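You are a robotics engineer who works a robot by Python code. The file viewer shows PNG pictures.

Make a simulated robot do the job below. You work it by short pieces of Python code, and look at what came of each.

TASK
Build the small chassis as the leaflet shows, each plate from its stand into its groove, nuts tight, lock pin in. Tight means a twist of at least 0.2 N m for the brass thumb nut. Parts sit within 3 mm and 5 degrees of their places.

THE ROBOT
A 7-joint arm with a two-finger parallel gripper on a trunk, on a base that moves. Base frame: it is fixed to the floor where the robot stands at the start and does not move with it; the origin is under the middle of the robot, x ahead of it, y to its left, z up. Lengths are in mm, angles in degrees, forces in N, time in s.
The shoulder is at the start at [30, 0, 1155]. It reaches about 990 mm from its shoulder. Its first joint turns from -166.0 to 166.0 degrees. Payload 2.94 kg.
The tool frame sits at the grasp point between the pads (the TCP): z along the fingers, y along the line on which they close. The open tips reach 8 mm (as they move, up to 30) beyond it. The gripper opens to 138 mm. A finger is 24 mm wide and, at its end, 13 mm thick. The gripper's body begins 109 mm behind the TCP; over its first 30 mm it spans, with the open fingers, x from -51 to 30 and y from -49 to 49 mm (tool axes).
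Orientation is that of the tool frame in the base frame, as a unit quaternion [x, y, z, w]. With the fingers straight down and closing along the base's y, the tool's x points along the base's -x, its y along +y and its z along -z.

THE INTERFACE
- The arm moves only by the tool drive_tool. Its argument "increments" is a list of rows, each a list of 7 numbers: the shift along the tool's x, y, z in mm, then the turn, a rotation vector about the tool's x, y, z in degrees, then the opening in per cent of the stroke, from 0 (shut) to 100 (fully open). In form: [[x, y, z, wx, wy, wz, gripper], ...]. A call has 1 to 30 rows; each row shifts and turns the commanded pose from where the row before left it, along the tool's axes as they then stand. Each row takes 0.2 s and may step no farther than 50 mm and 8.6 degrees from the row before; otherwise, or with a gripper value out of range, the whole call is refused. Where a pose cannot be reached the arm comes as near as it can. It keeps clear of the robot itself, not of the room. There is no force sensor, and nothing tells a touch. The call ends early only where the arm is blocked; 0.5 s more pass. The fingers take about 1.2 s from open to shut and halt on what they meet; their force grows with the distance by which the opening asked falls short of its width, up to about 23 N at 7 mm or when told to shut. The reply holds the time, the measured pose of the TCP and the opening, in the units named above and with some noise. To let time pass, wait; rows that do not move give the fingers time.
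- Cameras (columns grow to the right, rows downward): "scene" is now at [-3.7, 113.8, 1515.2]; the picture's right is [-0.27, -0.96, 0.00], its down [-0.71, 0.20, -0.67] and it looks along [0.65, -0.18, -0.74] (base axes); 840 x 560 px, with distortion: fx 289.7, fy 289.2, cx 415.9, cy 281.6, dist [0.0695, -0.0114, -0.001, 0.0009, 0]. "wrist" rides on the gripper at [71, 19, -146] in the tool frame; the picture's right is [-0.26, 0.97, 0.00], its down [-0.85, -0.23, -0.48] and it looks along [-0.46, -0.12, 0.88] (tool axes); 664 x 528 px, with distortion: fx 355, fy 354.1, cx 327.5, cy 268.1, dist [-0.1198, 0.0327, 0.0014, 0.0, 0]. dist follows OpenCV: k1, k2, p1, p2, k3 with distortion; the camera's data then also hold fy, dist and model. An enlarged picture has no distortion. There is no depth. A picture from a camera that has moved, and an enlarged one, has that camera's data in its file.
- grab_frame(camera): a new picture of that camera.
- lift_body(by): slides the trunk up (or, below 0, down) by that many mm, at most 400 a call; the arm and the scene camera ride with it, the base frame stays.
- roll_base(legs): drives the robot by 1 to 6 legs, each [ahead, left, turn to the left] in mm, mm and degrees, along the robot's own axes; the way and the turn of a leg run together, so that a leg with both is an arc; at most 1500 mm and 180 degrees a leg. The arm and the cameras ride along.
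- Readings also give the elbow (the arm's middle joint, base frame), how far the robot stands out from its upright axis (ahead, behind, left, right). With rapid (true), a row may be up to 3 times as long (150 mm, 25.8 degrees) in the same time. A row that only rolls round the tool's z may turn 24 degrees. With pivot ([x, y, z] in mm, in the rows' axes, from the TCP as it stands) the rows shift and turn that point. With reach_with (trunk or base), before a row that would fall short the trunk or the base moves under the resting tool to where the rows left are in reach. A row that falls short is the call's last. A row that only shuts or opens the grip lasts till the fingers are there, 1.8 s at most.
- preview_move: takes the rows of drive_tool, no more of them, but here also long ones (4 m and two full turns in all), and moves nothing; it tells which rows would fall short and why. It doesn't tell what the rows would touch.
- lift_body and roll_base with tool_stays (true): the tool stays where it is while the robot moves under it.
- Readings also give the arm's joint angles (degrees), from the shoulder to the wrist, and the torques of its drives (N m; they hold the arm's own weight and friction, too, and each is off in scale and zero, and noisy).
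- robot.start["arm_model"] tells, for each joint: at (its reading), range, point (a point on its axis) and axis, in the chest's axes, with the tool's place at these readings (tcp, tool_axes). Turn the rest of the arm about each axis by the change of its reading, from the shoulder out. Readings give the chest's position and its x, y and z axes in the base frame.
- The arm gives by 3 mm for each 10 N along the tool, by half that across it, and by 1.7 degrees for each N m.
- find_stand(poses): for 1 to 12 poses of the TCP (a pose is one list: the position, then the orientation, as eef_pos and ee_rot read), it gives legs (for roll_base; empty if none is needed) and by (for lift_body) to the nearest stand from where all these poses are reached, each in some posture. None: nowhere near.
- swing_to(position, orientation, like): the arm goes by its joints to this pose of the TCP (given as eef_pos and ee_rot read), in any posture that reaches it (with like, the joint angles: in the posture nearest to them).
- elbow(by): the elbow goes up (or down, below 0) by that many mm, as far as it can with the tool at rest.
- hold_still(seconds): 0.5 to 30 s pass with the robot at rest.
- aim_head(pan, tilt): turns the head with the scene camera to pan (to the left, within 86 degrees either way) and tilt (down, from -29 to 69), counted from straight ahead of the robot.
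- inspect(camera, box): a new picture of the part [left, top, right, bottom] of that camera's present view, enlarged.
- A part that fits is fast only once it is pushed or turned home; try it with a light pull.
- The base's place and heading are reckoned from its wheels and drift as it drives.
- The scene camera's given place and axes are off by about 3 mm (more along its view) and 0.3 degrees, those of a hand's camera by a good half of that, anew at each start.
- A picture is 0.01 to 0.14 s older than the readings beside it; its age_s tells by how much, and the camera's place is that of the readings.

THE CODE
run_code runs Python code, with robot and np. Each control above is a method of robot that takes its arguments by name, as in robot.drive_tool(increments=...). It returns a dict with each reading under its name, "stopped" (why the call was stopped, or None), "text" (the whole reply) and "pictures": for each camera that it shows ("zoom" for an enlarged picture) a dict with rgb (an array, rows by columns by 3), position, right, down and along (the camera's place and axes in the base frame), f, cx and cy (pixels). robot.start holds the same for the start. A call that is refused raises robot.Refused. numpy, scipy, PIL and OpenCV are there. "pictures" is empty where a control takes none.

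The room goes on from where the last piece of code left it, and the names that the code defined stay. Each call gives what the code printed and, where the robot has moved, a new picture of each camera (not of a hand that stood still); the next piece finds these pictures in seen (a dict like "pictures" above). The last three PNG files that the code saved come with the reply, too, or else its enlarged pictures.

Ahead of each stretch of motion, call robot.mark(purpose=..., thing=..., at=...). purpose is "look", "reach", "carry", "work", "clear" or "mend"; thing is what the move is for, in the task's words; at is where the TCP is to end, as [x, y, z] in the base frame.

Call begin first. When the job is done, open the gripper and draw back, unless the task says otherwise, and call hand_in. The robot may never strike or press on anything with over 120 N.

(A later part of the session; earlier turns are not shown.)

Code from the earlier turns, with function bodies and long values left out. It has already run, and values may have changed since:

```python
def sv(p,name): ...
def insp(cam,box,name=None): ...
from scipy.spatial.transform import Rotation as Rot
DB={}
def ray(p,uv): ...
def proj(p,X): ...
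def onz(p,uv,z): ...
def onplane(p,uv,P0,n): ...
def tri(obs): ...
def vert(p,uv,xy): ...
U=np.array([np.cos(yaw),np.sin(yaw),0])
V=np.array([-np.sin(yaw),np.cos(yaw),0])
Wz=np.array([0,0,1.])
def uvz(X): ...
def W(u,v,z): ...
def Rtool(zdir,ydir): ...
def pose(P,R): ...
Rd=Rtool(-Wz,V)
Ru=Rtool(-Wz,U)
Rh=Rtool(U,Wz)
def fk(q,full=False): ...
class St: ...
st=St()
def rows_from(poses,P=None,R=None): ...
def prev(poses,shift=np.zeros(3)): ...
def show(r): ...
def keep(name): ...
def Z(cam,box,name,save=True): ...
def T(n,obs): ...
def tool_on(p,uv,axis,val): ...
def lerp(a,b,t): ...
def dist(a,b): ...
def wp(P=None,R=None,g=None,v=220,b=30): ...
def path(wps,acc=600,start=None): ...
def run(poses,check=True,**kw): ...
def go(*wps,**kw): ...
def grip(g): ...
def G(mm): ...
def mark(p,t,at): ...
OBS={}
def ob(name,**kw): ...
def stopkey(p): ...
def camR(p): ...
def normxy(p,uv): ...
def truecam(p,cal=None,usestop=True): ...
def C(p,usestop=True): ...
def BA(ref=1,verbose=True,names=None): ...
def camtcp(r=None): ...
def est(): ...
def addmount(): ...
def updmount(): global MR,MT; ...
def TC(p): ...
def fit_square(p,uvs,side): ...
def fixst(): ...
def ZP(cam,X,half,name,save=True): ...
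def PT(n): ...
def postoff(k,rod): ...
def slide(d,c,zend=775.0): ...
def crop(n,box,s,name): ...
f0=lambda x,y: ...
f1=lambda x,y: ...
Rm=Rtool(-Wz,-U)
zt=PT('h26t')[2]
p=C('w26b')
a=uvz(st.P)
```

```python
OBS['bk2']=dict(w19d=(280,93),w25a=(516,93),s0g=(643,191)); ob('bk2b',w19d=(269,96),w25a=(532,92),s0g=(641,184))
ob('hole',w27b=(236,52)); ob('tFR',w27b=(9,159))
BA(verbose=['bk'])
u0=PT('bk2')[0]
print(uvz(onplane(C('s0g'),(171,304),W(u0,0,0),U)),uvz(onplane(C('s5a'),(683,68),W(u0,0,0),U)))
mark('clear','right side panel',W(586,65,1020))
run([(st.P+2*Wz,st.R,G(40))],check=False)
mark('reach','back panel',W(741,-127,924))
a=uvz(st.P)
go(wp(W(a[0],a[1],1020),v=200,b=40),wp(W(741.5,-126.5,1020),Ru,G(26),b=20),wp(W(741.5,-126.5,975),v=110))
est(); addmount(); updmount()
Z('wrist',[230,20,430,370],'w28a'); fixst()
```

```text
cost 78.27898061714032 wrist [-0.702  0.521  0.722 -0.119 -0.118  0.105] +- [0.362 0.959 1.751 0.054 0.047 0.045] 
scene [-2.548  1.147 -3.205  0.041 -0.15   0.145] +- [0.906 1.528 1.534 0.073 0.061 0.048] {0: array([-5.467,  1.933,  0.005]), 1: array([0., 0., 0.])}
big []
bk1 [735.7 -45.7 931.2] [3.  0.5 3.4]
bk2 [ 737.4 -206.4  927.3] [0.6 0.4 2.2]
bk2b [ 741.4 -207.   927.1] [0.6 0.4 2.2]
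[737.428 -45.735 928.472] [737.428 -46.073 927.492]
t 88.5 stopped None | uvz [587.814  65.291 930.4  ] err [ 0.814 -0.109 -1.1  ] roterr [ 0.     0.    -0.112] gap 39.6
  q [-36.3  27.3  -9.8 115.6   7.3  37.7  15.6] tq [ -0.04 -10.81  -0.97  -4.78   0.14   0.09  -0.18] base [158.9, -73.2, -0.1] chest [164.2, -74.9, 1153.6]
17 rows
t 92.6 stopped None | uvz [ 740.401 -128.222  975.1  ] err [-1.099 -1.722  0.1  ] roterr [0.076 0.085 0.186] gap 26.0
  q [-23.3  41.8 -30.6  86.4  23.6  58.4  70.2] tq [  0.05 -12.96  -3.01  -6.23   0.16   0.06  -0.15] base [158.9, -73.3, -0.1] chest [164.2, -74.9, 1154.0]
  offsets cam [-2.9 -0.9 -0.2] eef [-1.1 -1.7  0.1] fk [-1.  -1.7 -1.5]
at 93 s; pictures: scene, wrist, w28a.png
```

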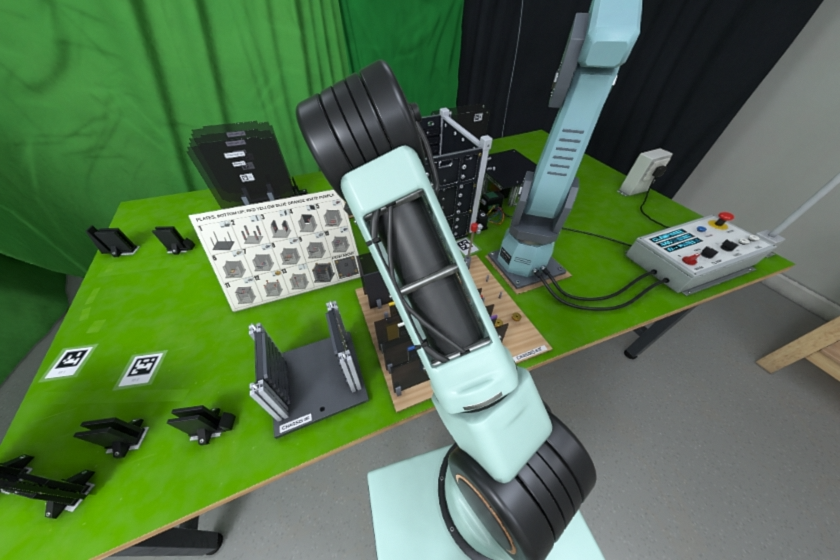

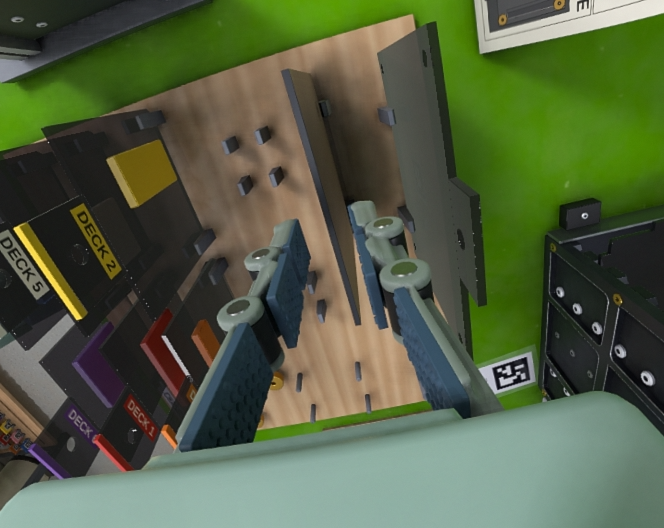

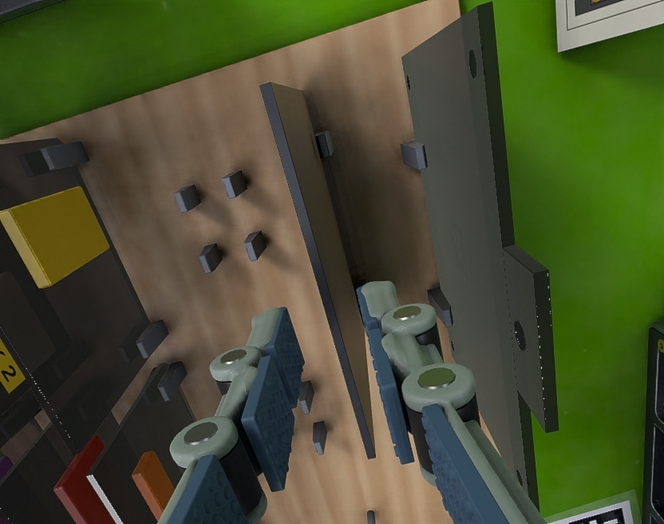

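```python
keep('v28'); Z('wrist',[400,10,520,380],'w28b',False); fixst()
p=TC('w28a'); c=np.array([onz(p,uv,47.5) for uv in [(260,86),(271,83),(369,459),(376,457)]]); print(c); m=c.mean(0); print(m)
P=st.P+st.R@np.array([m[0],m[1]+0.3,0]); a=uvz(P)
go(wp(W(a[0],a[1],960),v=100,b=8),wp(W(a[0],a[1],925),v=100,g=G(20)))
run([(st.P,st.R,0.)],check=False)
est(); addmount(); updmount()
Z('wrist',[230,20,430,400],'w29a'); fixst()
```

```text
[[ 82.186  -1.818  47.5  ]
 [ 82.035   1.996  47.5  ]
 [-79.029  -2.077  47.5  ]
 [-78.746   1.441  47.5  ]]
[ 1.612 -0.115 47.5  ]
4 rows
t 93.7 stopped None | uvz [ 741.99  -126.586  925.8  ] err [ 0.305 -1.698  0.8  ] roterr [0.153 0.171 0.186] gap 19.9
  q [-22.1  46.2 -28.5  87.3  25.6  53.3  69. ] tq [  0.39 -13.92  -2.87  -5.59   0.2    0.    -0.26] base [158.9, -73.3, -0.1] chest [164.2, -75.0, 1154.0]
t 94.5 stopped None | uvz [ 742.001 -126.487  926.   ] err [ 0.316 -1.598  1.   ] roterr [0.153 0.171 0.186] gap 3.8
  q [-22.1  46.2 -28.5  87.3  25.6  53.3  69.1] tq [  0.15 -13.75  -2.94  -5.47   0.12   0.09  -0.21] base [158.9, -73.3, -0.1] chest [164.1, -74.9, 1154.0]
  offsets cam [-0.6 -2.7  0.4] eef [ 0.3 -1.6  1. ] fk [ 0.7 -1.6 -1.1]
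at 95 s; pictures: scene, wrist, w29a.png
```

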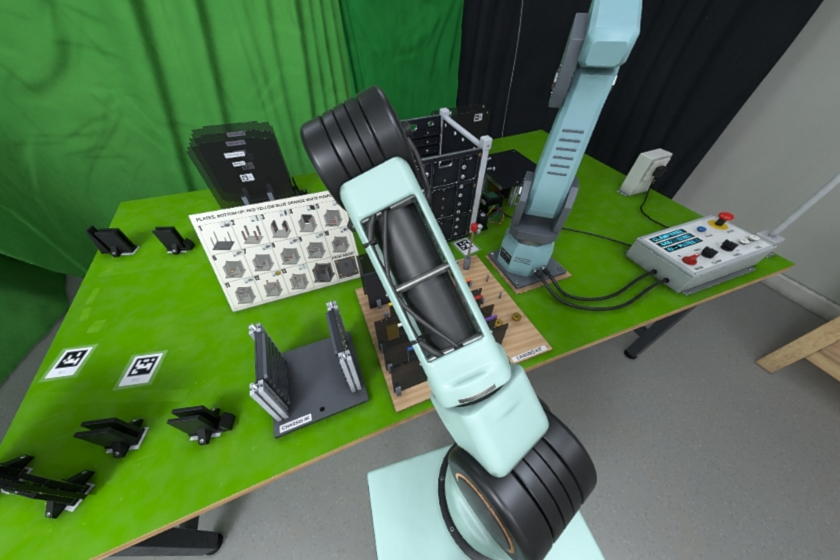

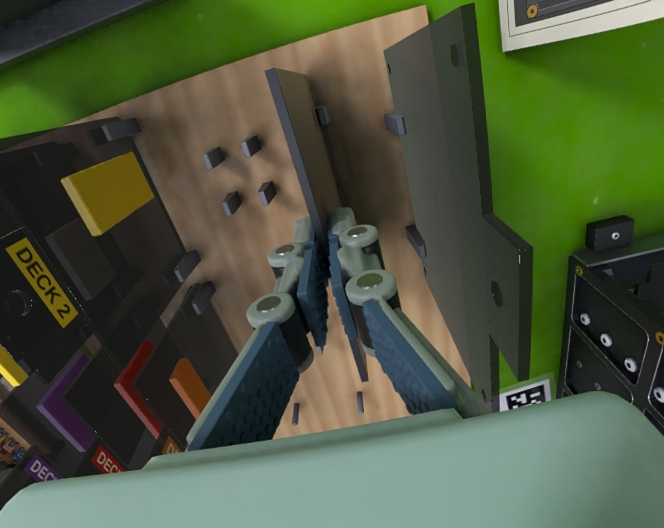

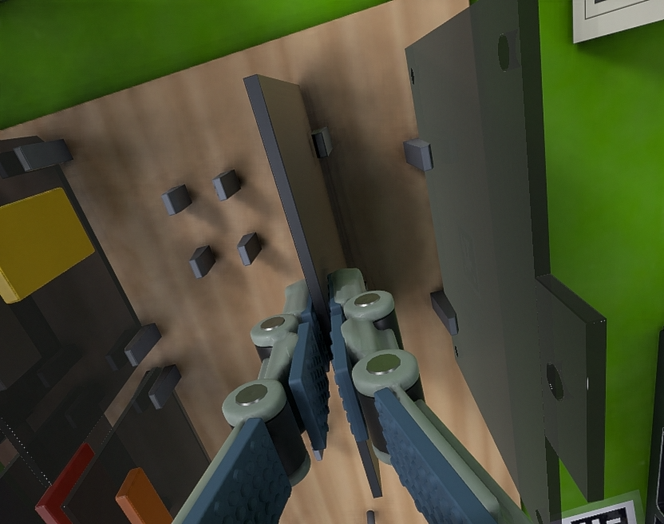

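```python
keep('v29'); fixst()
mark('carry','back panel',W(660,144,1103))
a=uvz(st.P)
go(wp(W(a[0],a[1],1000),v=120,b=10),wp(W(a[0],a[1],1140),v=200,b=50),wp(W(660.3,144.5,1140),b=20),wp(W(660.3,144.5,1104),v=80))
est(); addmount(); updmount()
Z('wrist',[255,30,365,130],'w30a'); ZP('scene',W(659,224,945),28,'s30a'); ZP('scene',W(659,64,945),28,'s30b'); Z('wrist',[320,310,420,405],'w30b',False); fixst()
```

```text
16 rows
t 98.3 stopped None | uvz [ 660.192  143.119 1104.5  ] err [-0.108 -1.381  0.5  ] roterr [0.153 0.171 0.186] gap 3.8
  q [-53.5  29.1 -29.9  83.2  15.   71.7 105.6] tq [  0.79 -12.89  -2.44  -8.2    0.21   0.21  -0.27] base [158.9, -73.3, -0.1] chest [164.3, -74.9, 1154.1]
  offsets cam [-0.8 -2.3 -0.6] eef [-0.1 -1.4  0.5] fk [ 0.5 -2.1 -0.7]
at 98 s; pictures: scene, wrist, w30a.png, s30a.png, s30b.png
```

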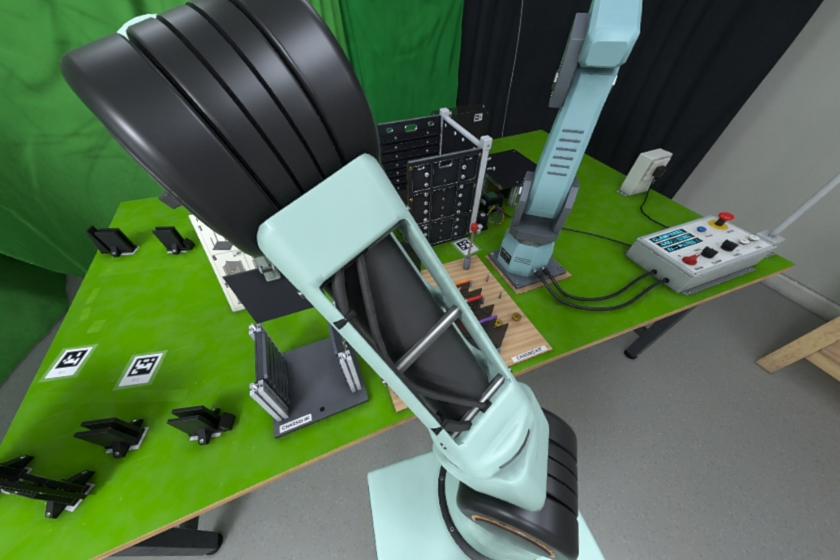

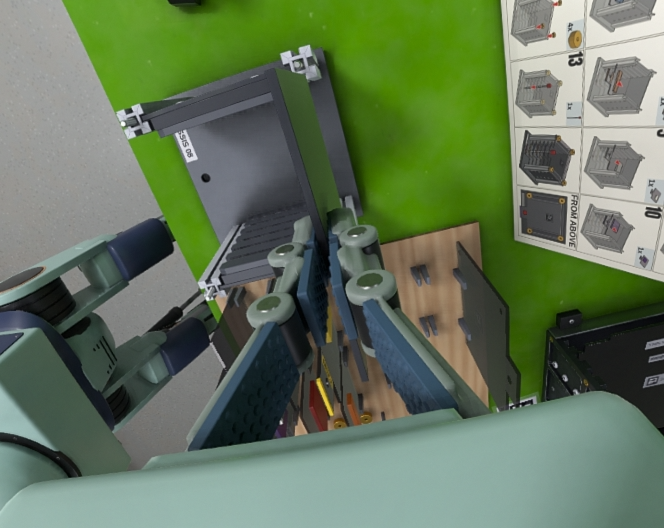

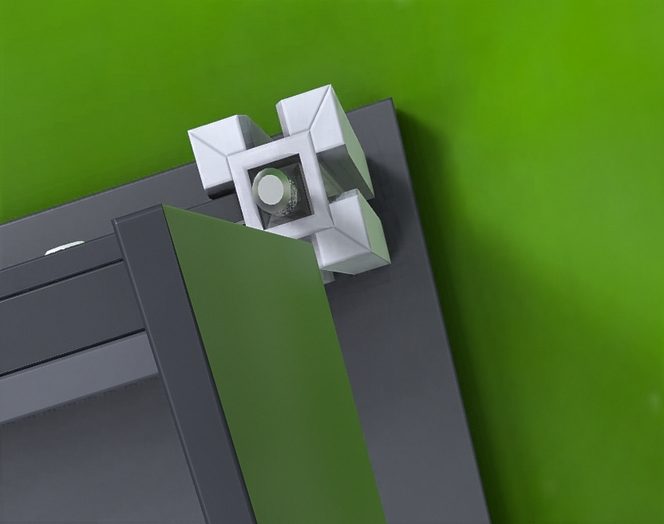

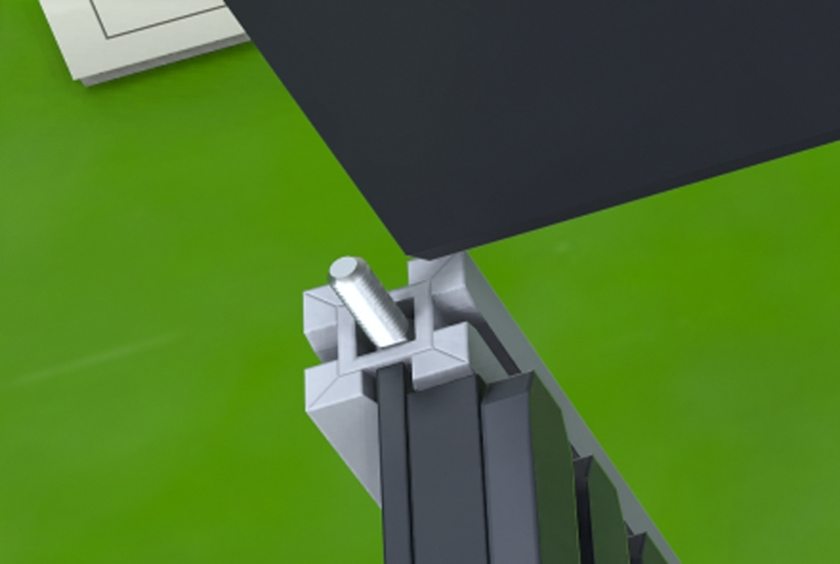

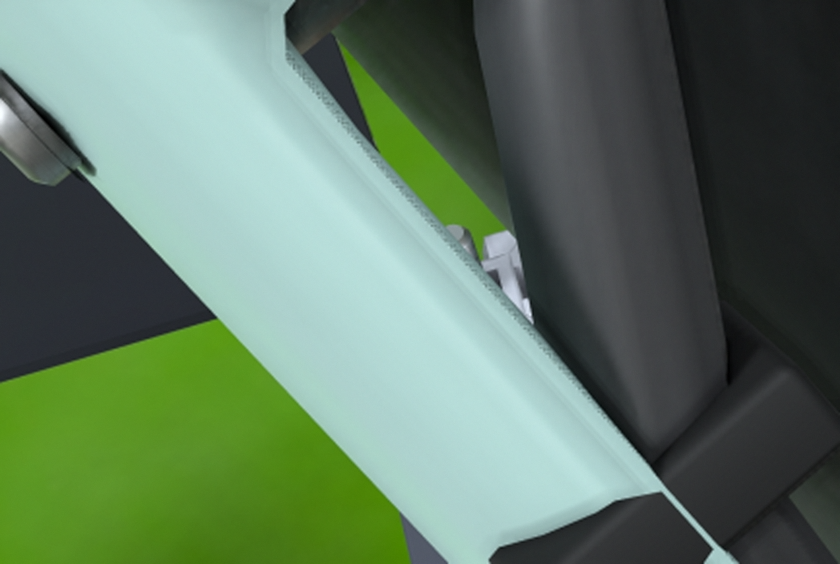

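```python
keep('v30'); fixst()
ob('tBL',w30a=(270,189),s30a=(343,267)); ob('qBLa',w30a=(187,131),s30a=(306,412)); ob('qBLb',w30a=(330,84),s30a=(304,291)); ob('cBL',w30a=(391,97)); ob('tBR',s30b=(456,231))
BA(verbose=['t','qBL'])
def tri_off(pa,a,pb,b,off):
    q=dict(C(pb)); q['position']=q['position']-off; return tri([(C(pa),a),(q,b)])
X,e=tri_off('s30a',(407,255),'w30a',(311,242),4*U); print(uvz(X),e)
zt=X[2]+155.5
print([uvz(onz(C('w30a'),uv,zt)) for uv in [(112,219),(163,205)]])
sv(DB['w30b'],'w30b.png')
```

```text
cost 81.74008801723144 wrist [-0.708  0.44   0.536 -0.134 -0.115  0.106] +- [0.309 0.95  1.739 0.048 0.043 0.044] 
scene [-2.716  1.304 -3.22   0.051 -0.141  0.147] +- [0.888 1.523 1.521 0.071 0.06  0.046] {0: array([-5.453,  1.91 ,  0.004]), 1: array([0., 0., 0.])}
big []
tFL [508.8 232.2 953.4] [0.4 0.4 2. ]
tBL [659.  231.9 953.3] [0.4 0.4 2. ]
tFR [508.3  55.8 953.4] [0.3 0.3 2. ]
tBR [658.6  55.6 953.5] [0.3 0.3 2. ]
top8a [647.5 243.1 937.2] [0.6 0.4 2.2]
qBLa [647.3 244.2 936.2] [0.4 0.4 2.1]
qBLb [671.3 244.1 936.4] [0.4 0.4 2.1]
[658.909 223.395 951.838] [0.161 0.161]
[array([ 657.294,  223.366, 1107.338]), array([ 661.256,  223.214, 1107.338])]
at 98 s; pictures: w30b.png
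```

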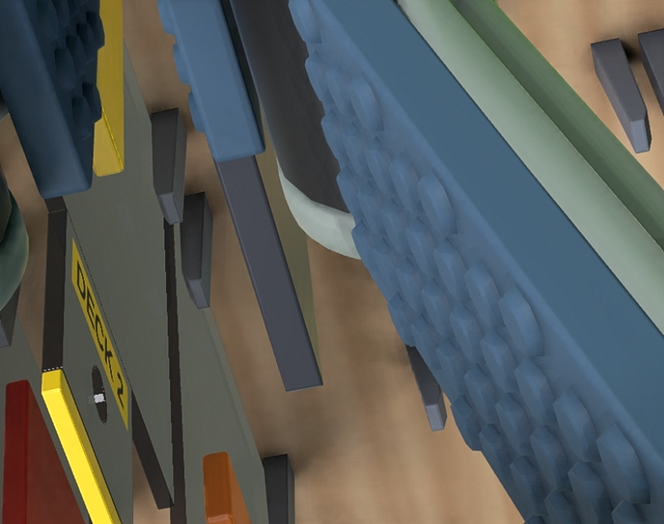

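```python
c=np.array([uvz(onz(C('w30b'),uv,zt)) for uv in [(286,391),(323,385)]]); print(c)
ur=c[:,0].mean(); dyaw=np.degrees(((ur-659.3)-(658.7-659.2))/160); print('yaw',dyaw)
def RW(axis,deg): return Rot.from_rotvec(np.array(axis)*np.radians(deg)).as_matrix()
Rn=RW(V,0.5)@RW(Wz,-dyaw)@st.R
a=uvz(st.P); du=658.95-(ur+659.3)/2; print(du)
go(wp(W(a[0]+du,a[1]+0.6,a[2]-7),Rn,v=40,b=3),wp(W(a[0]+du,a[1]+0.6,a[2]-30),v=30))
est()
Z('wrist',[255,30,365,130],'w31a'); ZP('scene',W(659,144,935),55,'s31a'); fixst()
```

```text
[[ 657.41    63.712 1107.338]
 [ 661.304   63.558 1107.338]]
yaw 0.19942925335348444
-0.3784557676649456
6 rows
t 99.8 stopped None | uvz [ 659.761  143.77  1074.4  ] err [-0.161 -1.33   0.4  ] roterr [ 0.113 -0.088 -0.186] gap 3.8
  q [-53.4  30.6 -29.3  86.1  15.8  67.6 105.5] tq [  0.22 -12.95  -2.47  -7.9    0.15   0.    -0.17] base [158.9, -73.3, -0.1] chest [164.4, -74.8, 1154.1]
  offsets cam [-1.1 -1.3  0. ] eef [-0.2 -1.3  0.4] fk [ 0.2 -1.9 -1.3]
at 100 s; pictures: scene, wrist, w31a.png, s31a.png
```

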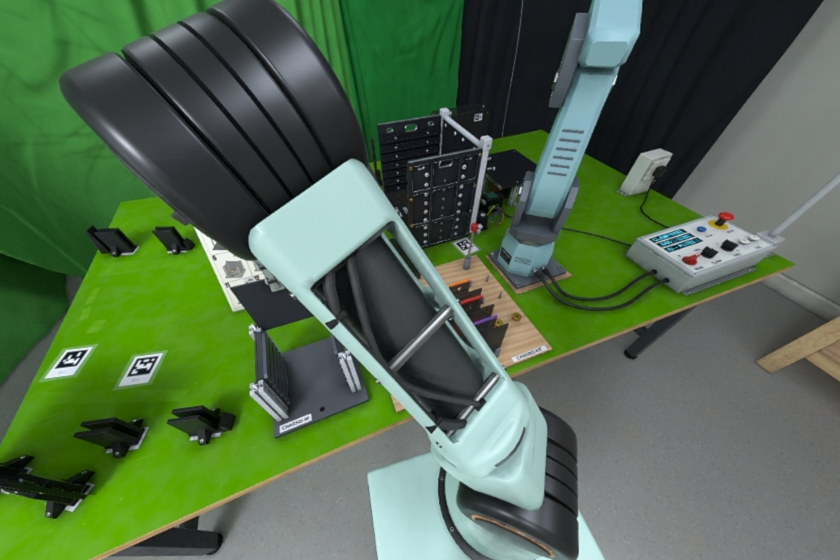

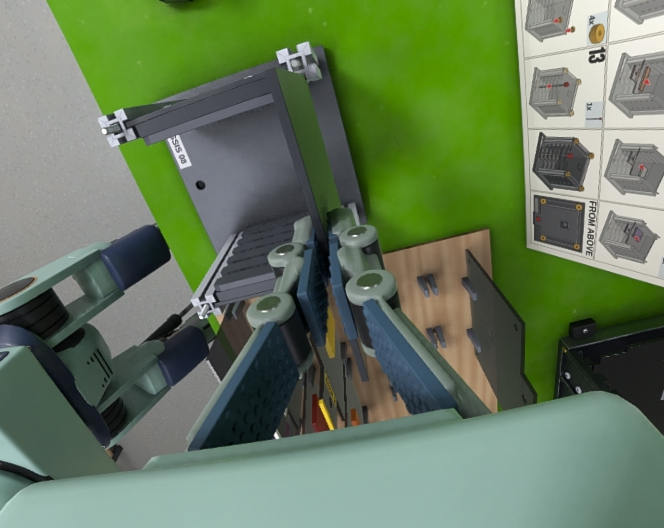

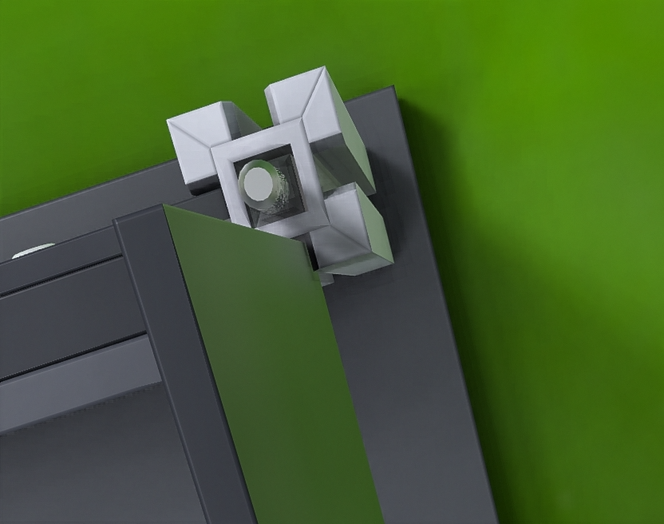

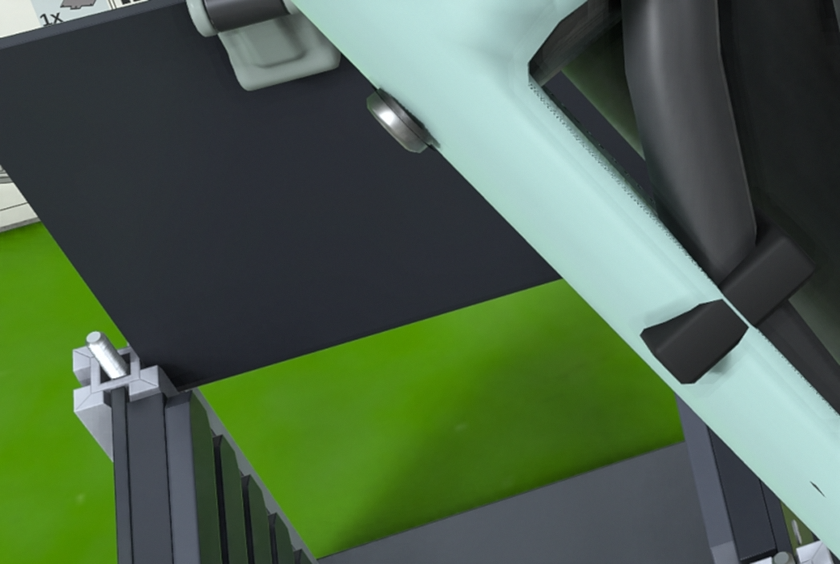

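```python
a=uvz(st.P)
go(wp(W(a[0]+0.3,a[1],944),v=100,b=5),wp(W(a[0]+0.3,a[1],930.5),v=30))
est()
Z('wrist',[200,20,400,200],'w32a'); Z('wrist',[300,300,440,430],'w32b');ZP('scene',W(640,164,850),55,'s32a'); fixst()
```

```text
10 rows
t 102.1 stopped None | uvz [659.993 144.046 933.5  ] err [-0.229 -1.054  3.   ] roterr [ 0.114 -0.088 -0.101] gap 3.8
  q [-51.5  41.5 -26.2  93.5  22.5  50.6 100.5] tq [  0.91 -12.05  -2.17  -5.26   0.31  -0.27  -0.34] base [158.9, -73.3, -0.1] chest [163.8, -75.1, 1153.7]
  offsets cam [-1.1 -1.7  2.7] eef [-0.2 -1.1  3. ] fk [ 0.  -1.5  1.2]
at 102 s; pictures: scene, wrist, w32a.png, w32b.png, s32a.png
```

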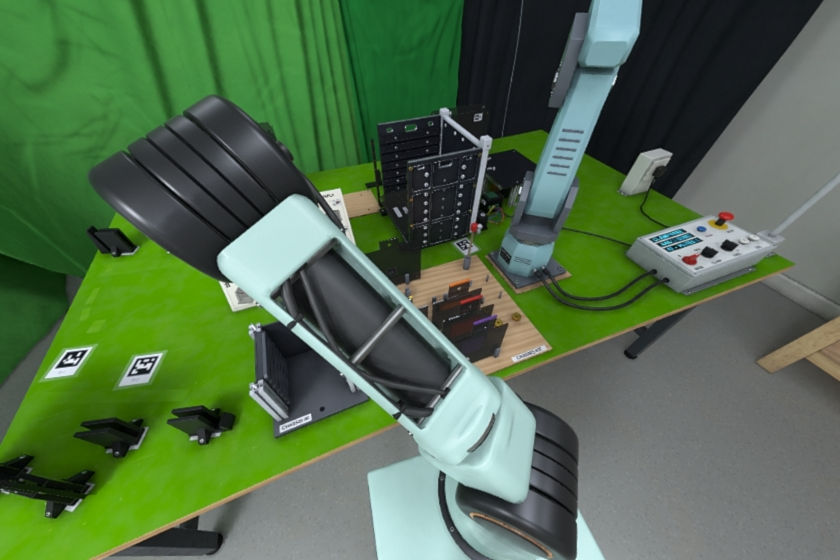

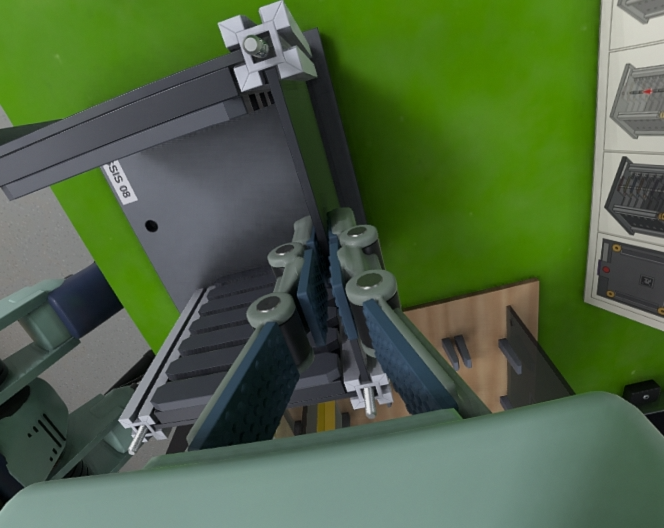

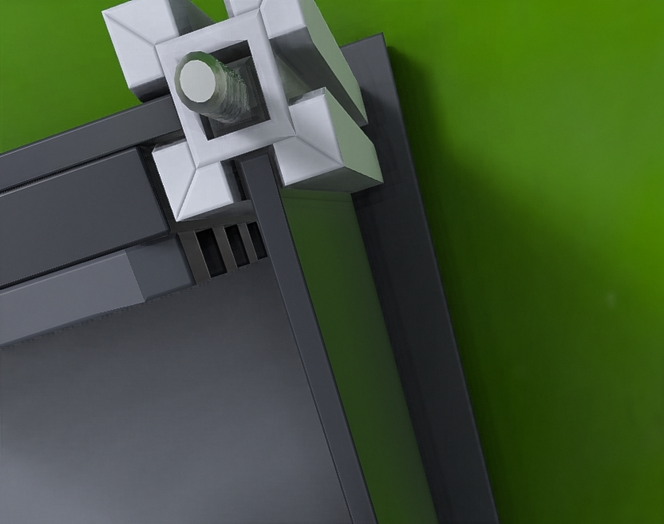

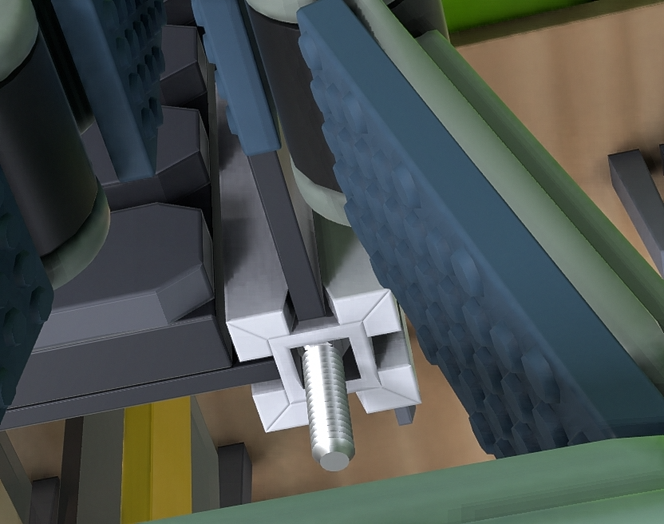

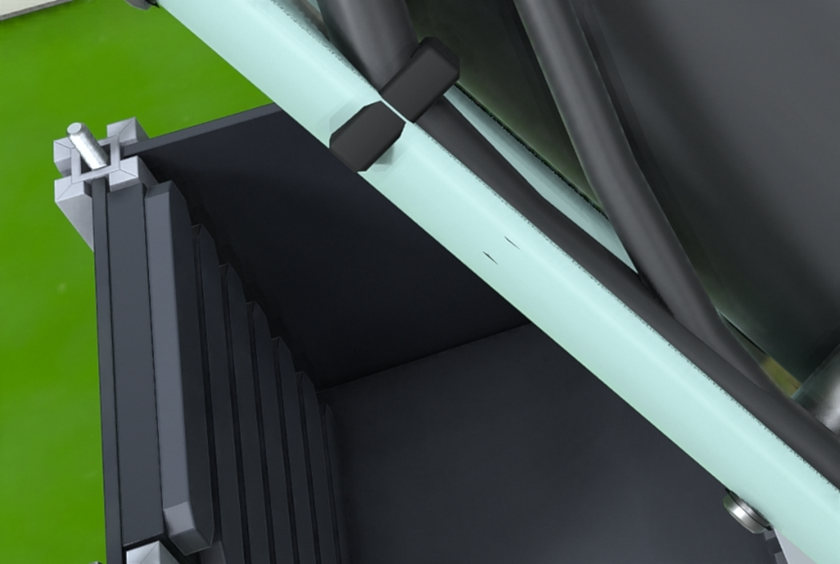

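```python
keep('v32'); fixst()
# finger profile on planes x=const (tool frame), closed on 3.8
Z('wrist',[320,195,420,320],'w32c'); fixst()
sv(DB['w25b'],'w25b.png')
for n,uv,P0 in [('base front-left bottom s15a',(467,561),PT('cFL')),('base FR bottom s18a',(565,506),PT('cFR'))]:
    nm=n.split()[-1]; print(n,P0,uvz(vert(C(nm),uv,W(*P0))))
ZP('scene',W(465,200,770),30,'s32b'); fixst()
```

```text
base front-left bottom s15a [466.07  253.92  776.659] [466.14  253.827 763.615]
base FR bottom s18a [465.059  34.066 774.376] [465.069  33.746 765.004]
at 102 s; pictures: w32c.png, w25b.png, s32b.png
```

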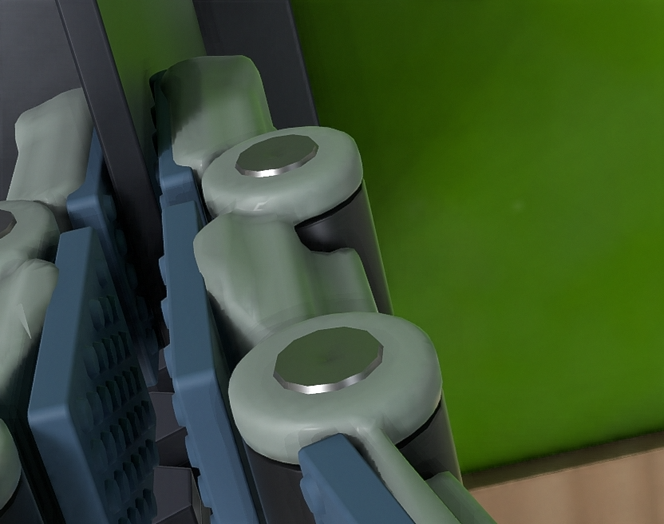

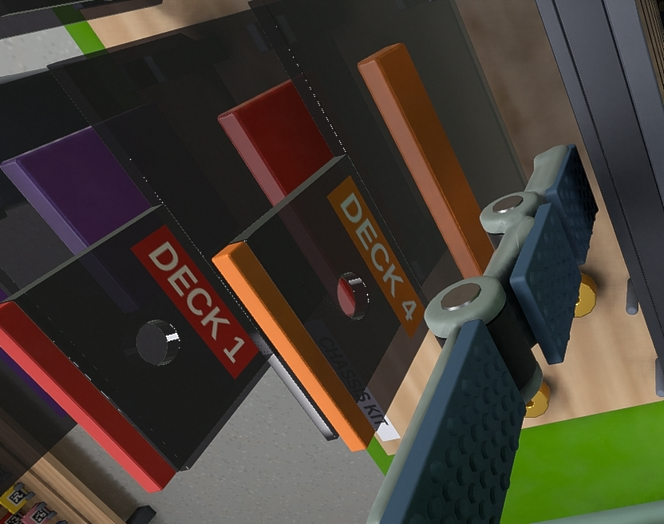

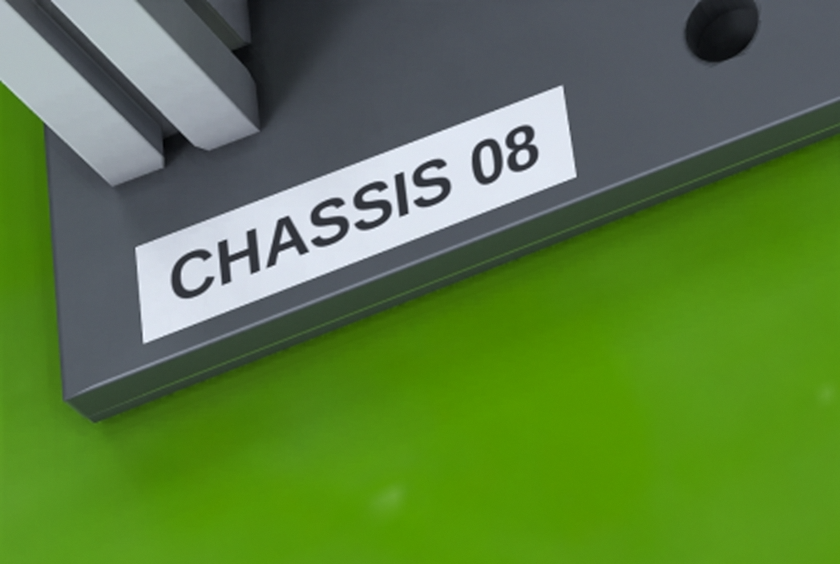

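```python
b=onz(C('s32b'),(66,401),776); print(uvz(b),uvz(vert(C('s32b'),(97,422),b)))
p=TC('w32c')
for n,uv,x in [('tip outer',(252,58),9),('tip outer',(252,58),4),('neck outer',(273,128),9),('neck outer',(273,128),4),('pivot1',(277,154),13),('k1 outer',(362,165),12),('k1 top',(300,127),12),('pivot2',(329,358),13),('k2 outer',(441,385),12),('pad tip',(152,78),11)]:
    print(n,x,onplane(p,uv,[x,0,0],[1,0,0]).round(1))
# finger from scene+wrist
ob('red1',w25b=(158,342),s0f=(617,463)); ob('or1',w25b=(352,294),s0f=(507,323))
ob('redL',w25b=(12,303),w17b=(163,407)); ob('redR',w25b=(161,490),w17b=(38,443))
ob('whRt',w19c=(543,173),w17b=(358,338),w5d=(261,248)); ob('whLt',w19c=(503,438),w17b=(495,297),w5d=(409,198))
ob('whh',w19c=(425,298),w17b=(446,296))
ob('yeR',w19c=(222,259),w17b=(433,464),w5d=(351,413)); ob('yeL',w19c=(233,499),w17b=(560,434),w5d=(485,374))
ob('whsh',w19c=(360,500),w17b=(622,236),w5d=(556,173))
BA(verbose=['red','or','wh','ye'])
```

```text
[465.613 253.889 776.   ] [465.887 253.524 762.523]
tip outer 9 [ 9.  14.5 32.1]
tip outer 4 [ 4.  14.1 46.5]
neck outer 9 [ 9.  15.4  7.6]
neck outer 4 [ 4.  15.2 20. ]
pivot1 13 [13.  15.6 -9.2]
k1 outer 12 [ 12.   23.4 -14.6]
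k1 top 12 [12.  18.4 -1.4]
pivot2 13 [ 13.   16.6 -49.9]
k2 outer 12 [ 12.   24.  -55.5]
pad tip 11 [11.   1.9 28.6]
cost 126.12588878587117 wrist [-0.821  0.41   0.378 -0.142 -0.103  0.11 ] +- [0.3   0.95  1.735 0.047 0.043 0.043] 
scene [-2.489  1.499 -3.217  0.063 -0.152  0.156] +- [0.87  1.519 1.517 0.07  0.059 0.046] {0: array([-5.415,  1.979,  0.002]), 1: array([0., 0., 0.])}
big [('L_tRf', 'w5e', np.float64(3.3)), ('whLt', 'w5d', np.float64(4.7)), ('whh', 'w17b', np.float64(10.4))]
red1 [ 527.  -267.2  937.5] [0.5 0.4 2. ]
or1 [ 588.1 -267.2  936.9] [0.5 0.4 2. ]
redL [ 529.7 -236.7  959.8] [0.5 0.4 2. ]
redR [ 529.2 -296.3  964.9] [0.5 0.6 2. ]
whRt [ 521.7 -134.2  964.4] [0.4 0.3 2. ]
whLt [520.6 -72.8 962.5] [0.4 0.4 2. ]
whh [ 523.3 -103.6  934.2] [0.4 0.4 2. ]
yeR [ 586.4 -134.4  963.4] [0.3 0.3 2. ]
yeL [586.5 -73.3 962.8] [0.4 0.4 2. ]
whsh [522.6 -29.1 908.8] [0.4 0.4 2. ]
at 102 s; pictures: none, as the robot has not moved
```

```python
del OBS['whh']
print('table edge',[uvz(onz(C('v17_w'),uv,762.5)).round(1) for uv in [(0,161),(250,70),(480,2)]])
def Rp(deg): return RW(V,-deg)@Ru   # 0: fingers down, 90: fingers ahead
print(Rp(90)-Rh)
def deckpath(u,v,zk):
    return [(W(u,v,1020),Ru,20),(W(u,v,961),Ru,20),(W(u,v,1170),Ru,0),(W(480,100,1170),Rp(20),0),(W(370,170,1100),Rp(55),0),(W(290,150,980),Rp(90),0),(W(290,144,zk),Rp(90),0),(W(456,144,zk),Rp(90),0),(W(400,144,zk),Rp(90),0)]
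for (u,v,zk) in [(527,-267,793),(460,-267,913)]:
    print(prev([(W(660,144,1020),Ru,20)]+deckpath(u,v,zk)))
```

```text
table edge [array([ 391. , -426.5,  762.5]), array([395.5, -17.2, 762.5]), array([393.7, 278.9, 762.5])]
[[ 0.  0.  0.]
 [ 0.  0.  0.]
 [-0.  0. -0.]]
would fall short: row 6, 7, 8, 9, 10 (row 6: the arm would meet the robot's body; short by 81.0 mm and 19.0 degrees; another posture of the arm reaches the last pose; with reach_with the robot looks for a place from which the rows are in reach)
would fall short: row 6, 7, 8, 9, 10 (row 6: the arm would meet the robot's body; short by 81.0 mm and 19.0 degrees; another posture of the arm reaches the last pose; with reach_with the robot looks for a place from which the rows are in reach)
at 102 s; pictures: scene, wrist
```

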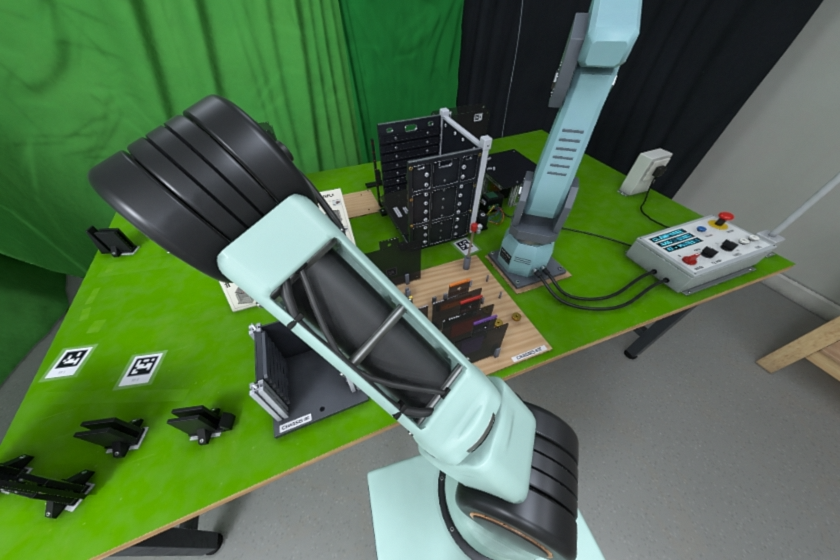

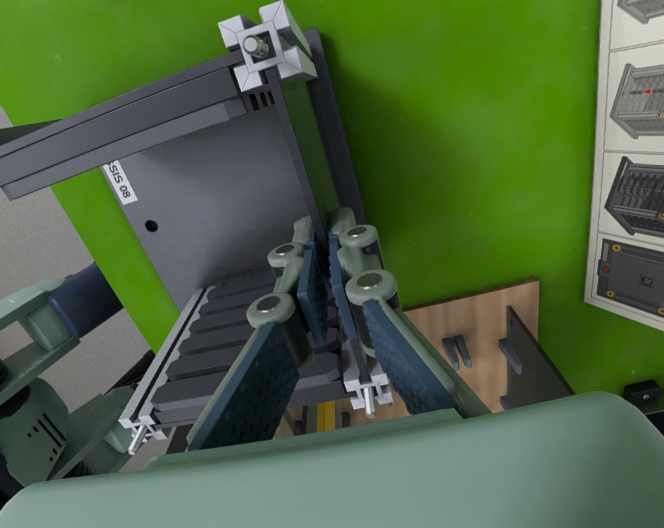

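```python
c0=np.array([163.8,-75.,0]); print(uvz(c0))
def prev2(poses,cu,cv,phi=0,dz=0):
    c=W(cu,cv,0); Rz=RW(Wz,-phi)
    ps=[(c0+Rz@(p-c)-dz*Wz,Rz@r,g) for p,r,g in poses]
    return robot.preview_move(increments=rows_from(ps))['text']
def deckpath(u,v,zk):
    return [(W(u,v,1020),Ru,20),(W(u,v,961),Ru,20),(W(u,v,1170),Ru,0),(W(480,100,1150),Rp(20),0),(W(390,160,1050),Rp(55),0),(W(290,150,940),Rp(90),0),(W(290,144,zk),Rp(90),0),(W(456,144,zk),Rp(90),0),(W(400,144,zk),Rp(90),0)]
for cu in (150,75,0,-50):
  for cv in (-93,-180,-260):
    t=[prev2([(W(560,0,1020),Ru,20)]+deckpath(u,v,zk),cu,cv) for (u,v,zk) in [(588,-267,793),(460,-104,913)]]
    print(cu,cv,[x[:110] for x in t])
```

```text
[154.581 -92.522   0.   ]
150 -93 ["would fall short: row 6, 7, 8, 9, 10 (row 6: the arm would meet the robot's body; short by 87.0 mm and 21.0 de", "would fall short: row 6, 7, 8, 9, 10 (row 6: the arm would meet the robot's body; short by 89.0 mm and 21.0 de"]
150 -180 ['would fall short: row 6, 7, 8, 9, 10 (row 6: joint 7 at its end (1 is at the shoulder); short by 115.0 mm and ', 'would fall short: row 6, 7, 8, 9, 10 (row 6: joint 7 at its end (1 is at the shoulder); short by 115.0 mm and ']
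150 -260 ["would fall short: row 5, 6, 7, 8, 9, 10 (row 5: the arm would meet the robot's body; short by 6.0 mm and 0.0 d", 'would fall short: row 6, 7, 8, 9, 10 (row 6: joint 7 at its end (1 is at the shoulder); short by 124.0 mm and ']
75 -93 ['would fall short: row 6, 7, 8, 9, 10 (row 6: joint 7 at its end (1 is at the shoulder); short by 87.0 mm and 2', 'would fall short: row 6, 7, 8, 9, 10 (row 6: joint 7 at its end (1 is at the shoulder); short by 88.0 mm and 2']
75 -180 ['would fall short: row 6, 7, 8, 9, 10 (row 6: joint 7 at its end (1 is at the shoulder); short by 97.0 mm and 2', 'would fall short: row 6, 7, 8, 9, 10 (row 6: joint 7 at its end (1 is at the shoulder); short by 97.0 mm and 2']
75 -260 ["would fall short: row 6, 7, 8, 9, 10 (row 6: the arm would meet the robot's body; short by 99.0 mm and 24.0 de", "would fall short: row 6, 7, 8, 9, 10 (row 6: the arm would meet the robot's body; short by 106.0 mm and 25.0 d"]
0 -93 ['would fall short: row 6, 7, 8, 9, 10 (row 6: joint 7 at its end (1 is at the shoulder); short by 74.0 mm and 1', 'would fall short: row 6, 7, 8, 9, 10 (row 6: joint 7 at its end (1 is at the shoulder); short by 75.0 mm and 1']
0 -180 ["would fall short: row 6, 7, 8, 9, 10 (row 6: the arm would meet the robot's body; short by 77.0 mm and 18.0 de", "would fall short: row 6, 7, 8, 9, 10 (row 6: the arm would meet the robot's body; short by 78.0 mm and 19.0 de"]
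0 -260 ["would fall short: row 6, 7, 8, 9, 10 (row 6: the arm would meet the robot's body; short by 75.0 mm and 18.0 de", "would fall short: row 6, 7, 8, 9, 10 (row 6: the arm would meet the robot's body; short by 86.0 mm and 20.0 de"]
-50 -93 ["would fall short: row 6, 7, 8, 9, 10 (row 6: the arm would meet the robot's body; short by 68.0 mm and 16.0 de", "would fall short: row 6, 7, 8, 9, 10 (row 6: the arm would meet the robot's body; short by 69.0 mm and 16.0 de"]
-50 -180 ["would fall short: row 6, 7, 8, 9, 10 (row 6: the arm would meet the robot's body; short by 67.0 mm and 16.0 de", "would fall short: row 6, 7, 8, 9, 10 (row 6: the arm would meet the robot's body; short by 69.0 mm and 16.0 de"]
-50 -260 ["would fall short: row 6, 7, 8, 9, 10 (row 6: the arm would meet the robot's body; short by 37.0 mm and 9.0 deg", "would fall short: row 6, 7, 8, 9, 10 (row 6: the arm would meet the robot's body; short by 38.0 mm and 9.0 deg"]
at 102 s; pictures: scene, wrist
```

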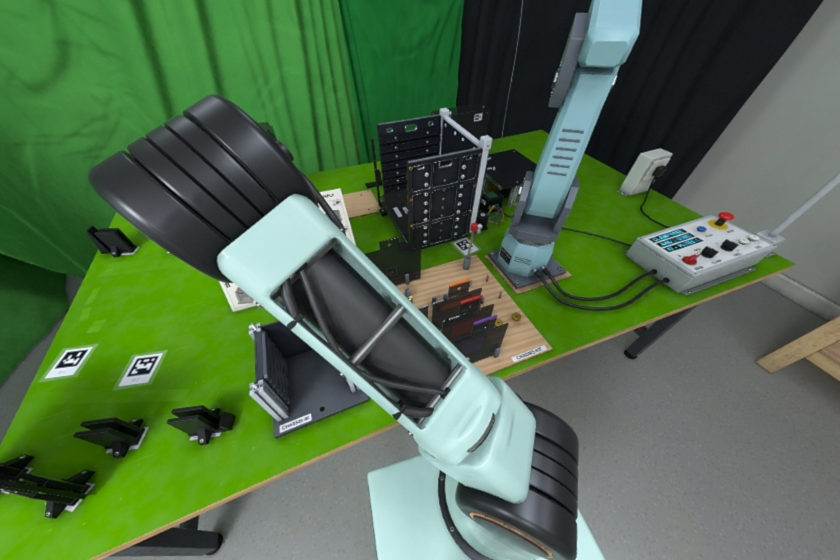

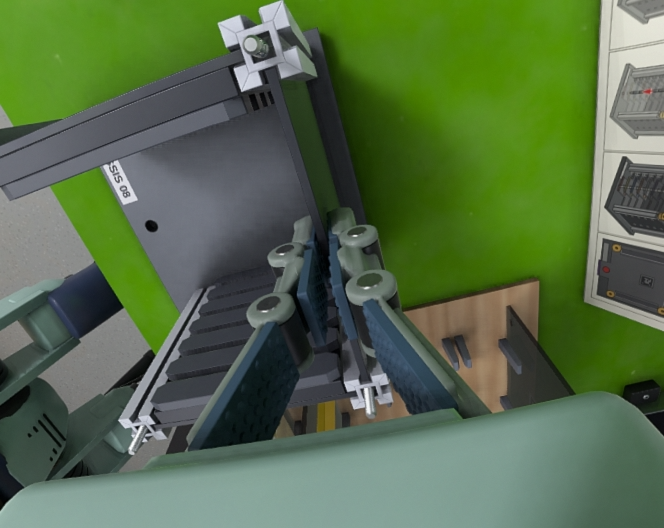

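```python
def Rq(deg): return RW(V,-deg)@Rm
def deckpath(u,v,zk,Rf=Rq):
    return [(W(u,v,1020),Rf(0),20),(W(u,v,961),Rf(0),20),(W(u,v,1170),Rf(0),0),(W(480,100,1150),Rf(20),0),(W(390,160,1050),Rf(55),0),(W(290,150,940),Rf(90),0),(W(290,144,zk),Rf(90),0),(W(456,144,zk),Rf(90),0),(W(400,144,zk),Rf(90),0)]
import re
def short(x): return 'OK' if 'every row' in x else re.sub(r'would fall short: row [\d, ]+','',x)[:70]
for cu in (154,75,0,-50):
  for cv in (-93,-180,-260):
    t=[prev2([(W(560,0,1020),Rd,20)]+deckpath(u,v,zk),cu,cv) for (u,v,zk) in [(588,-267,793),(460,-104,913)]]
    print(cu,cv,[short(x) for x in t])
```

```text
154 -93 ['(row 6: joint 4 at its end (1 is at the shoulder); short by 39.0 mm an', '(row 6: joint 3, 4 at its end (1 is at the shoulder); short by 39.0 mm']
154 -180 ["(row 6: the arm would meet the robot's body; short by 79.0 mm and 19.0", "(row 6: the arm would meet the robot's body; short by 82.0 mm and 20.0"]
154 -260 ['OK', 'OK']
75 -93 ['(row 7: joint 4 at its end (1 is at the shoulder); short by 148.0 mm a', "(row 6: the arm would meet the robot's body; short by 29.0 mm and 7.0 "]
75 -180 ['OK', 'OK']
75 -260 ['OK', 'OK']
0 -93 ['(row 7: joint 4 at its end (1 is at the shoulder); short by 100.0 mm a', '(row 7: joint 4 at its end (1 is at the shoulder); short by 110.0 mm a']
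0 -180 ['OK', 'OK']
0 -260 ['OK', 'OK']
-50 -93 ['OK', 'OK']
-50 -180 ['OK', 'OK']
-50 -260 ['OK', 'OK']
at 102 s; pictures: scene, wrist
```

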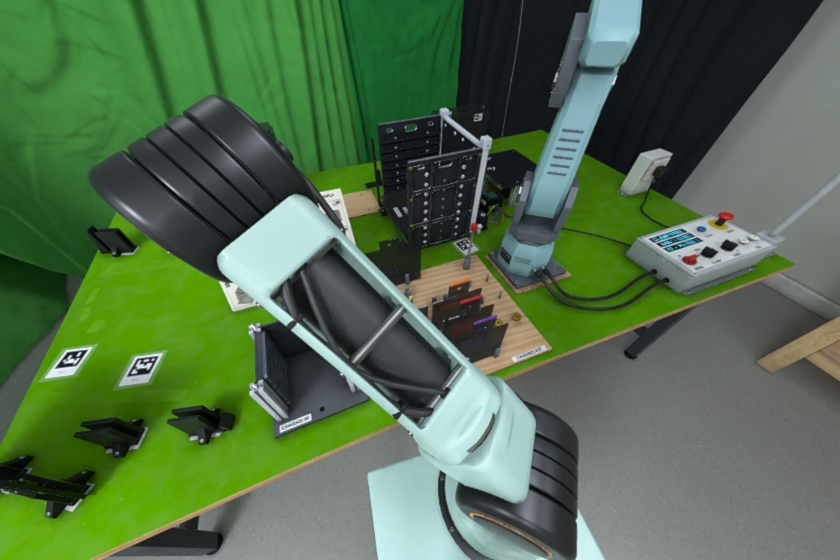

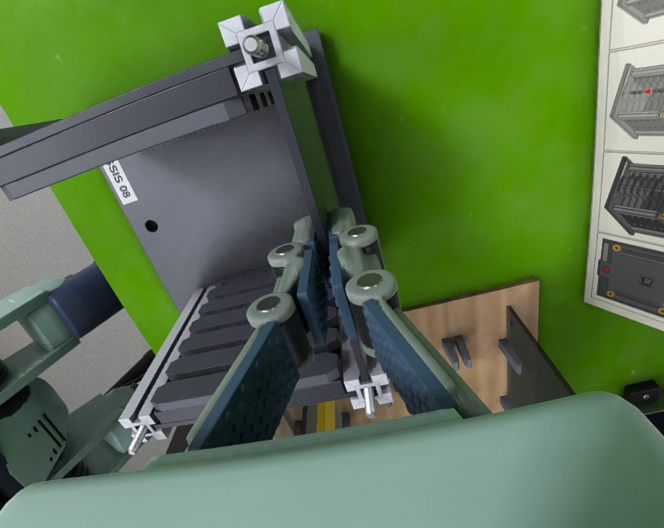

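```python
def lidpath(Rf=Rq):
    return [(W(806,-147,1030),Rf(0),20),(W(806,-147,975),Rf(0),20),(W(806,-147,1020),Rf(0),0),(W(720,-147,1060),Rf(30),0),(W(560,50,1080),Rf(70),0),(W(460,144,1020),Rf(90),0),(W(460,144,938),Rf(90),0),(W(420,144,938),Rf(90),0)]
def nutpath():
    return [(W(538,-456,800),Rd,20),(W(538,-456,1000),Rd,20),(W(659,232,1000),Rd,20),(W(659,232,960),Rd,20),(W(787,-420,1020),Rd,20),(W(787,-420,970),Rd,20),(W(787,-420,1040),Rd,20),(W(600,-200,1170),Rd,20),(W(486,144,1170),Rd,20),(W(486,144,970),Rd,20)]
for cu in (180,150,120,90):
  for cv in (-180,-210,-240):
    t=[prev2([(W(560,0,1020),Rd,20)]+deckpath(u,v,zk),cu,cv) for (u,v,zk) in [(588,-267,793),(460,-104,913)]]
    t+=[prev2([(W(560,0,1020),Rd,20)]+pp,cu,cv) for pp in (lidpath(),nutpath())]
    print(cu,cv,[short(x)[:50] for x in t])
```

```text
180 -180 ["(row 6: the arm would meet the robot's body; short", "(row 6: the arm would meet the robot's body; short", '(row 6: joint 4 at its end (1 is at the shoulder);', 'OK']
180 -210 ["(row 6: the arm would meet the robot's body; short", "(row 6: the arm would meet the robot's body; short", 'OK', 'OK']
180 -240 ["(row 5: the arm would meet the robot's body; short", "(row 5: the arm would meet the robot's body; short", 'OK', 'OK']
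150 -180 ["(row 6: the arm would meet the robot's body; short", "(row 6: the arm would meet the robot's body; short", '(row 6: joint 4 at its end (1 is at the shoulder);', 'OK']
150 -210 ['OK', 'OK', 'OK', 'OK']
150 -240 ['OK', 'OK', 'OK', 'OK']
120 -180 ['OK', 'OK', 'OK', 'OK']
120 -210 ['OK', 'OK', 'OK', 'OK']
120 -240 ['OK', 'OK', 'OK', 'OK']
90 -180 ['OK', 'OK', 'OK', '(row 6: the arm is stretched; short by 11.0 mm and']
90 -210 ['OK', 'OK', 'OK', '(row 8: the arm is stretched; short by 9.0 mm and ']
90 -240 ['OK', 'OK', 'OK', '(row 4: the arm is stretched; short by 18.0 mm and']
at 102 s; pictures: scene, wrist
```

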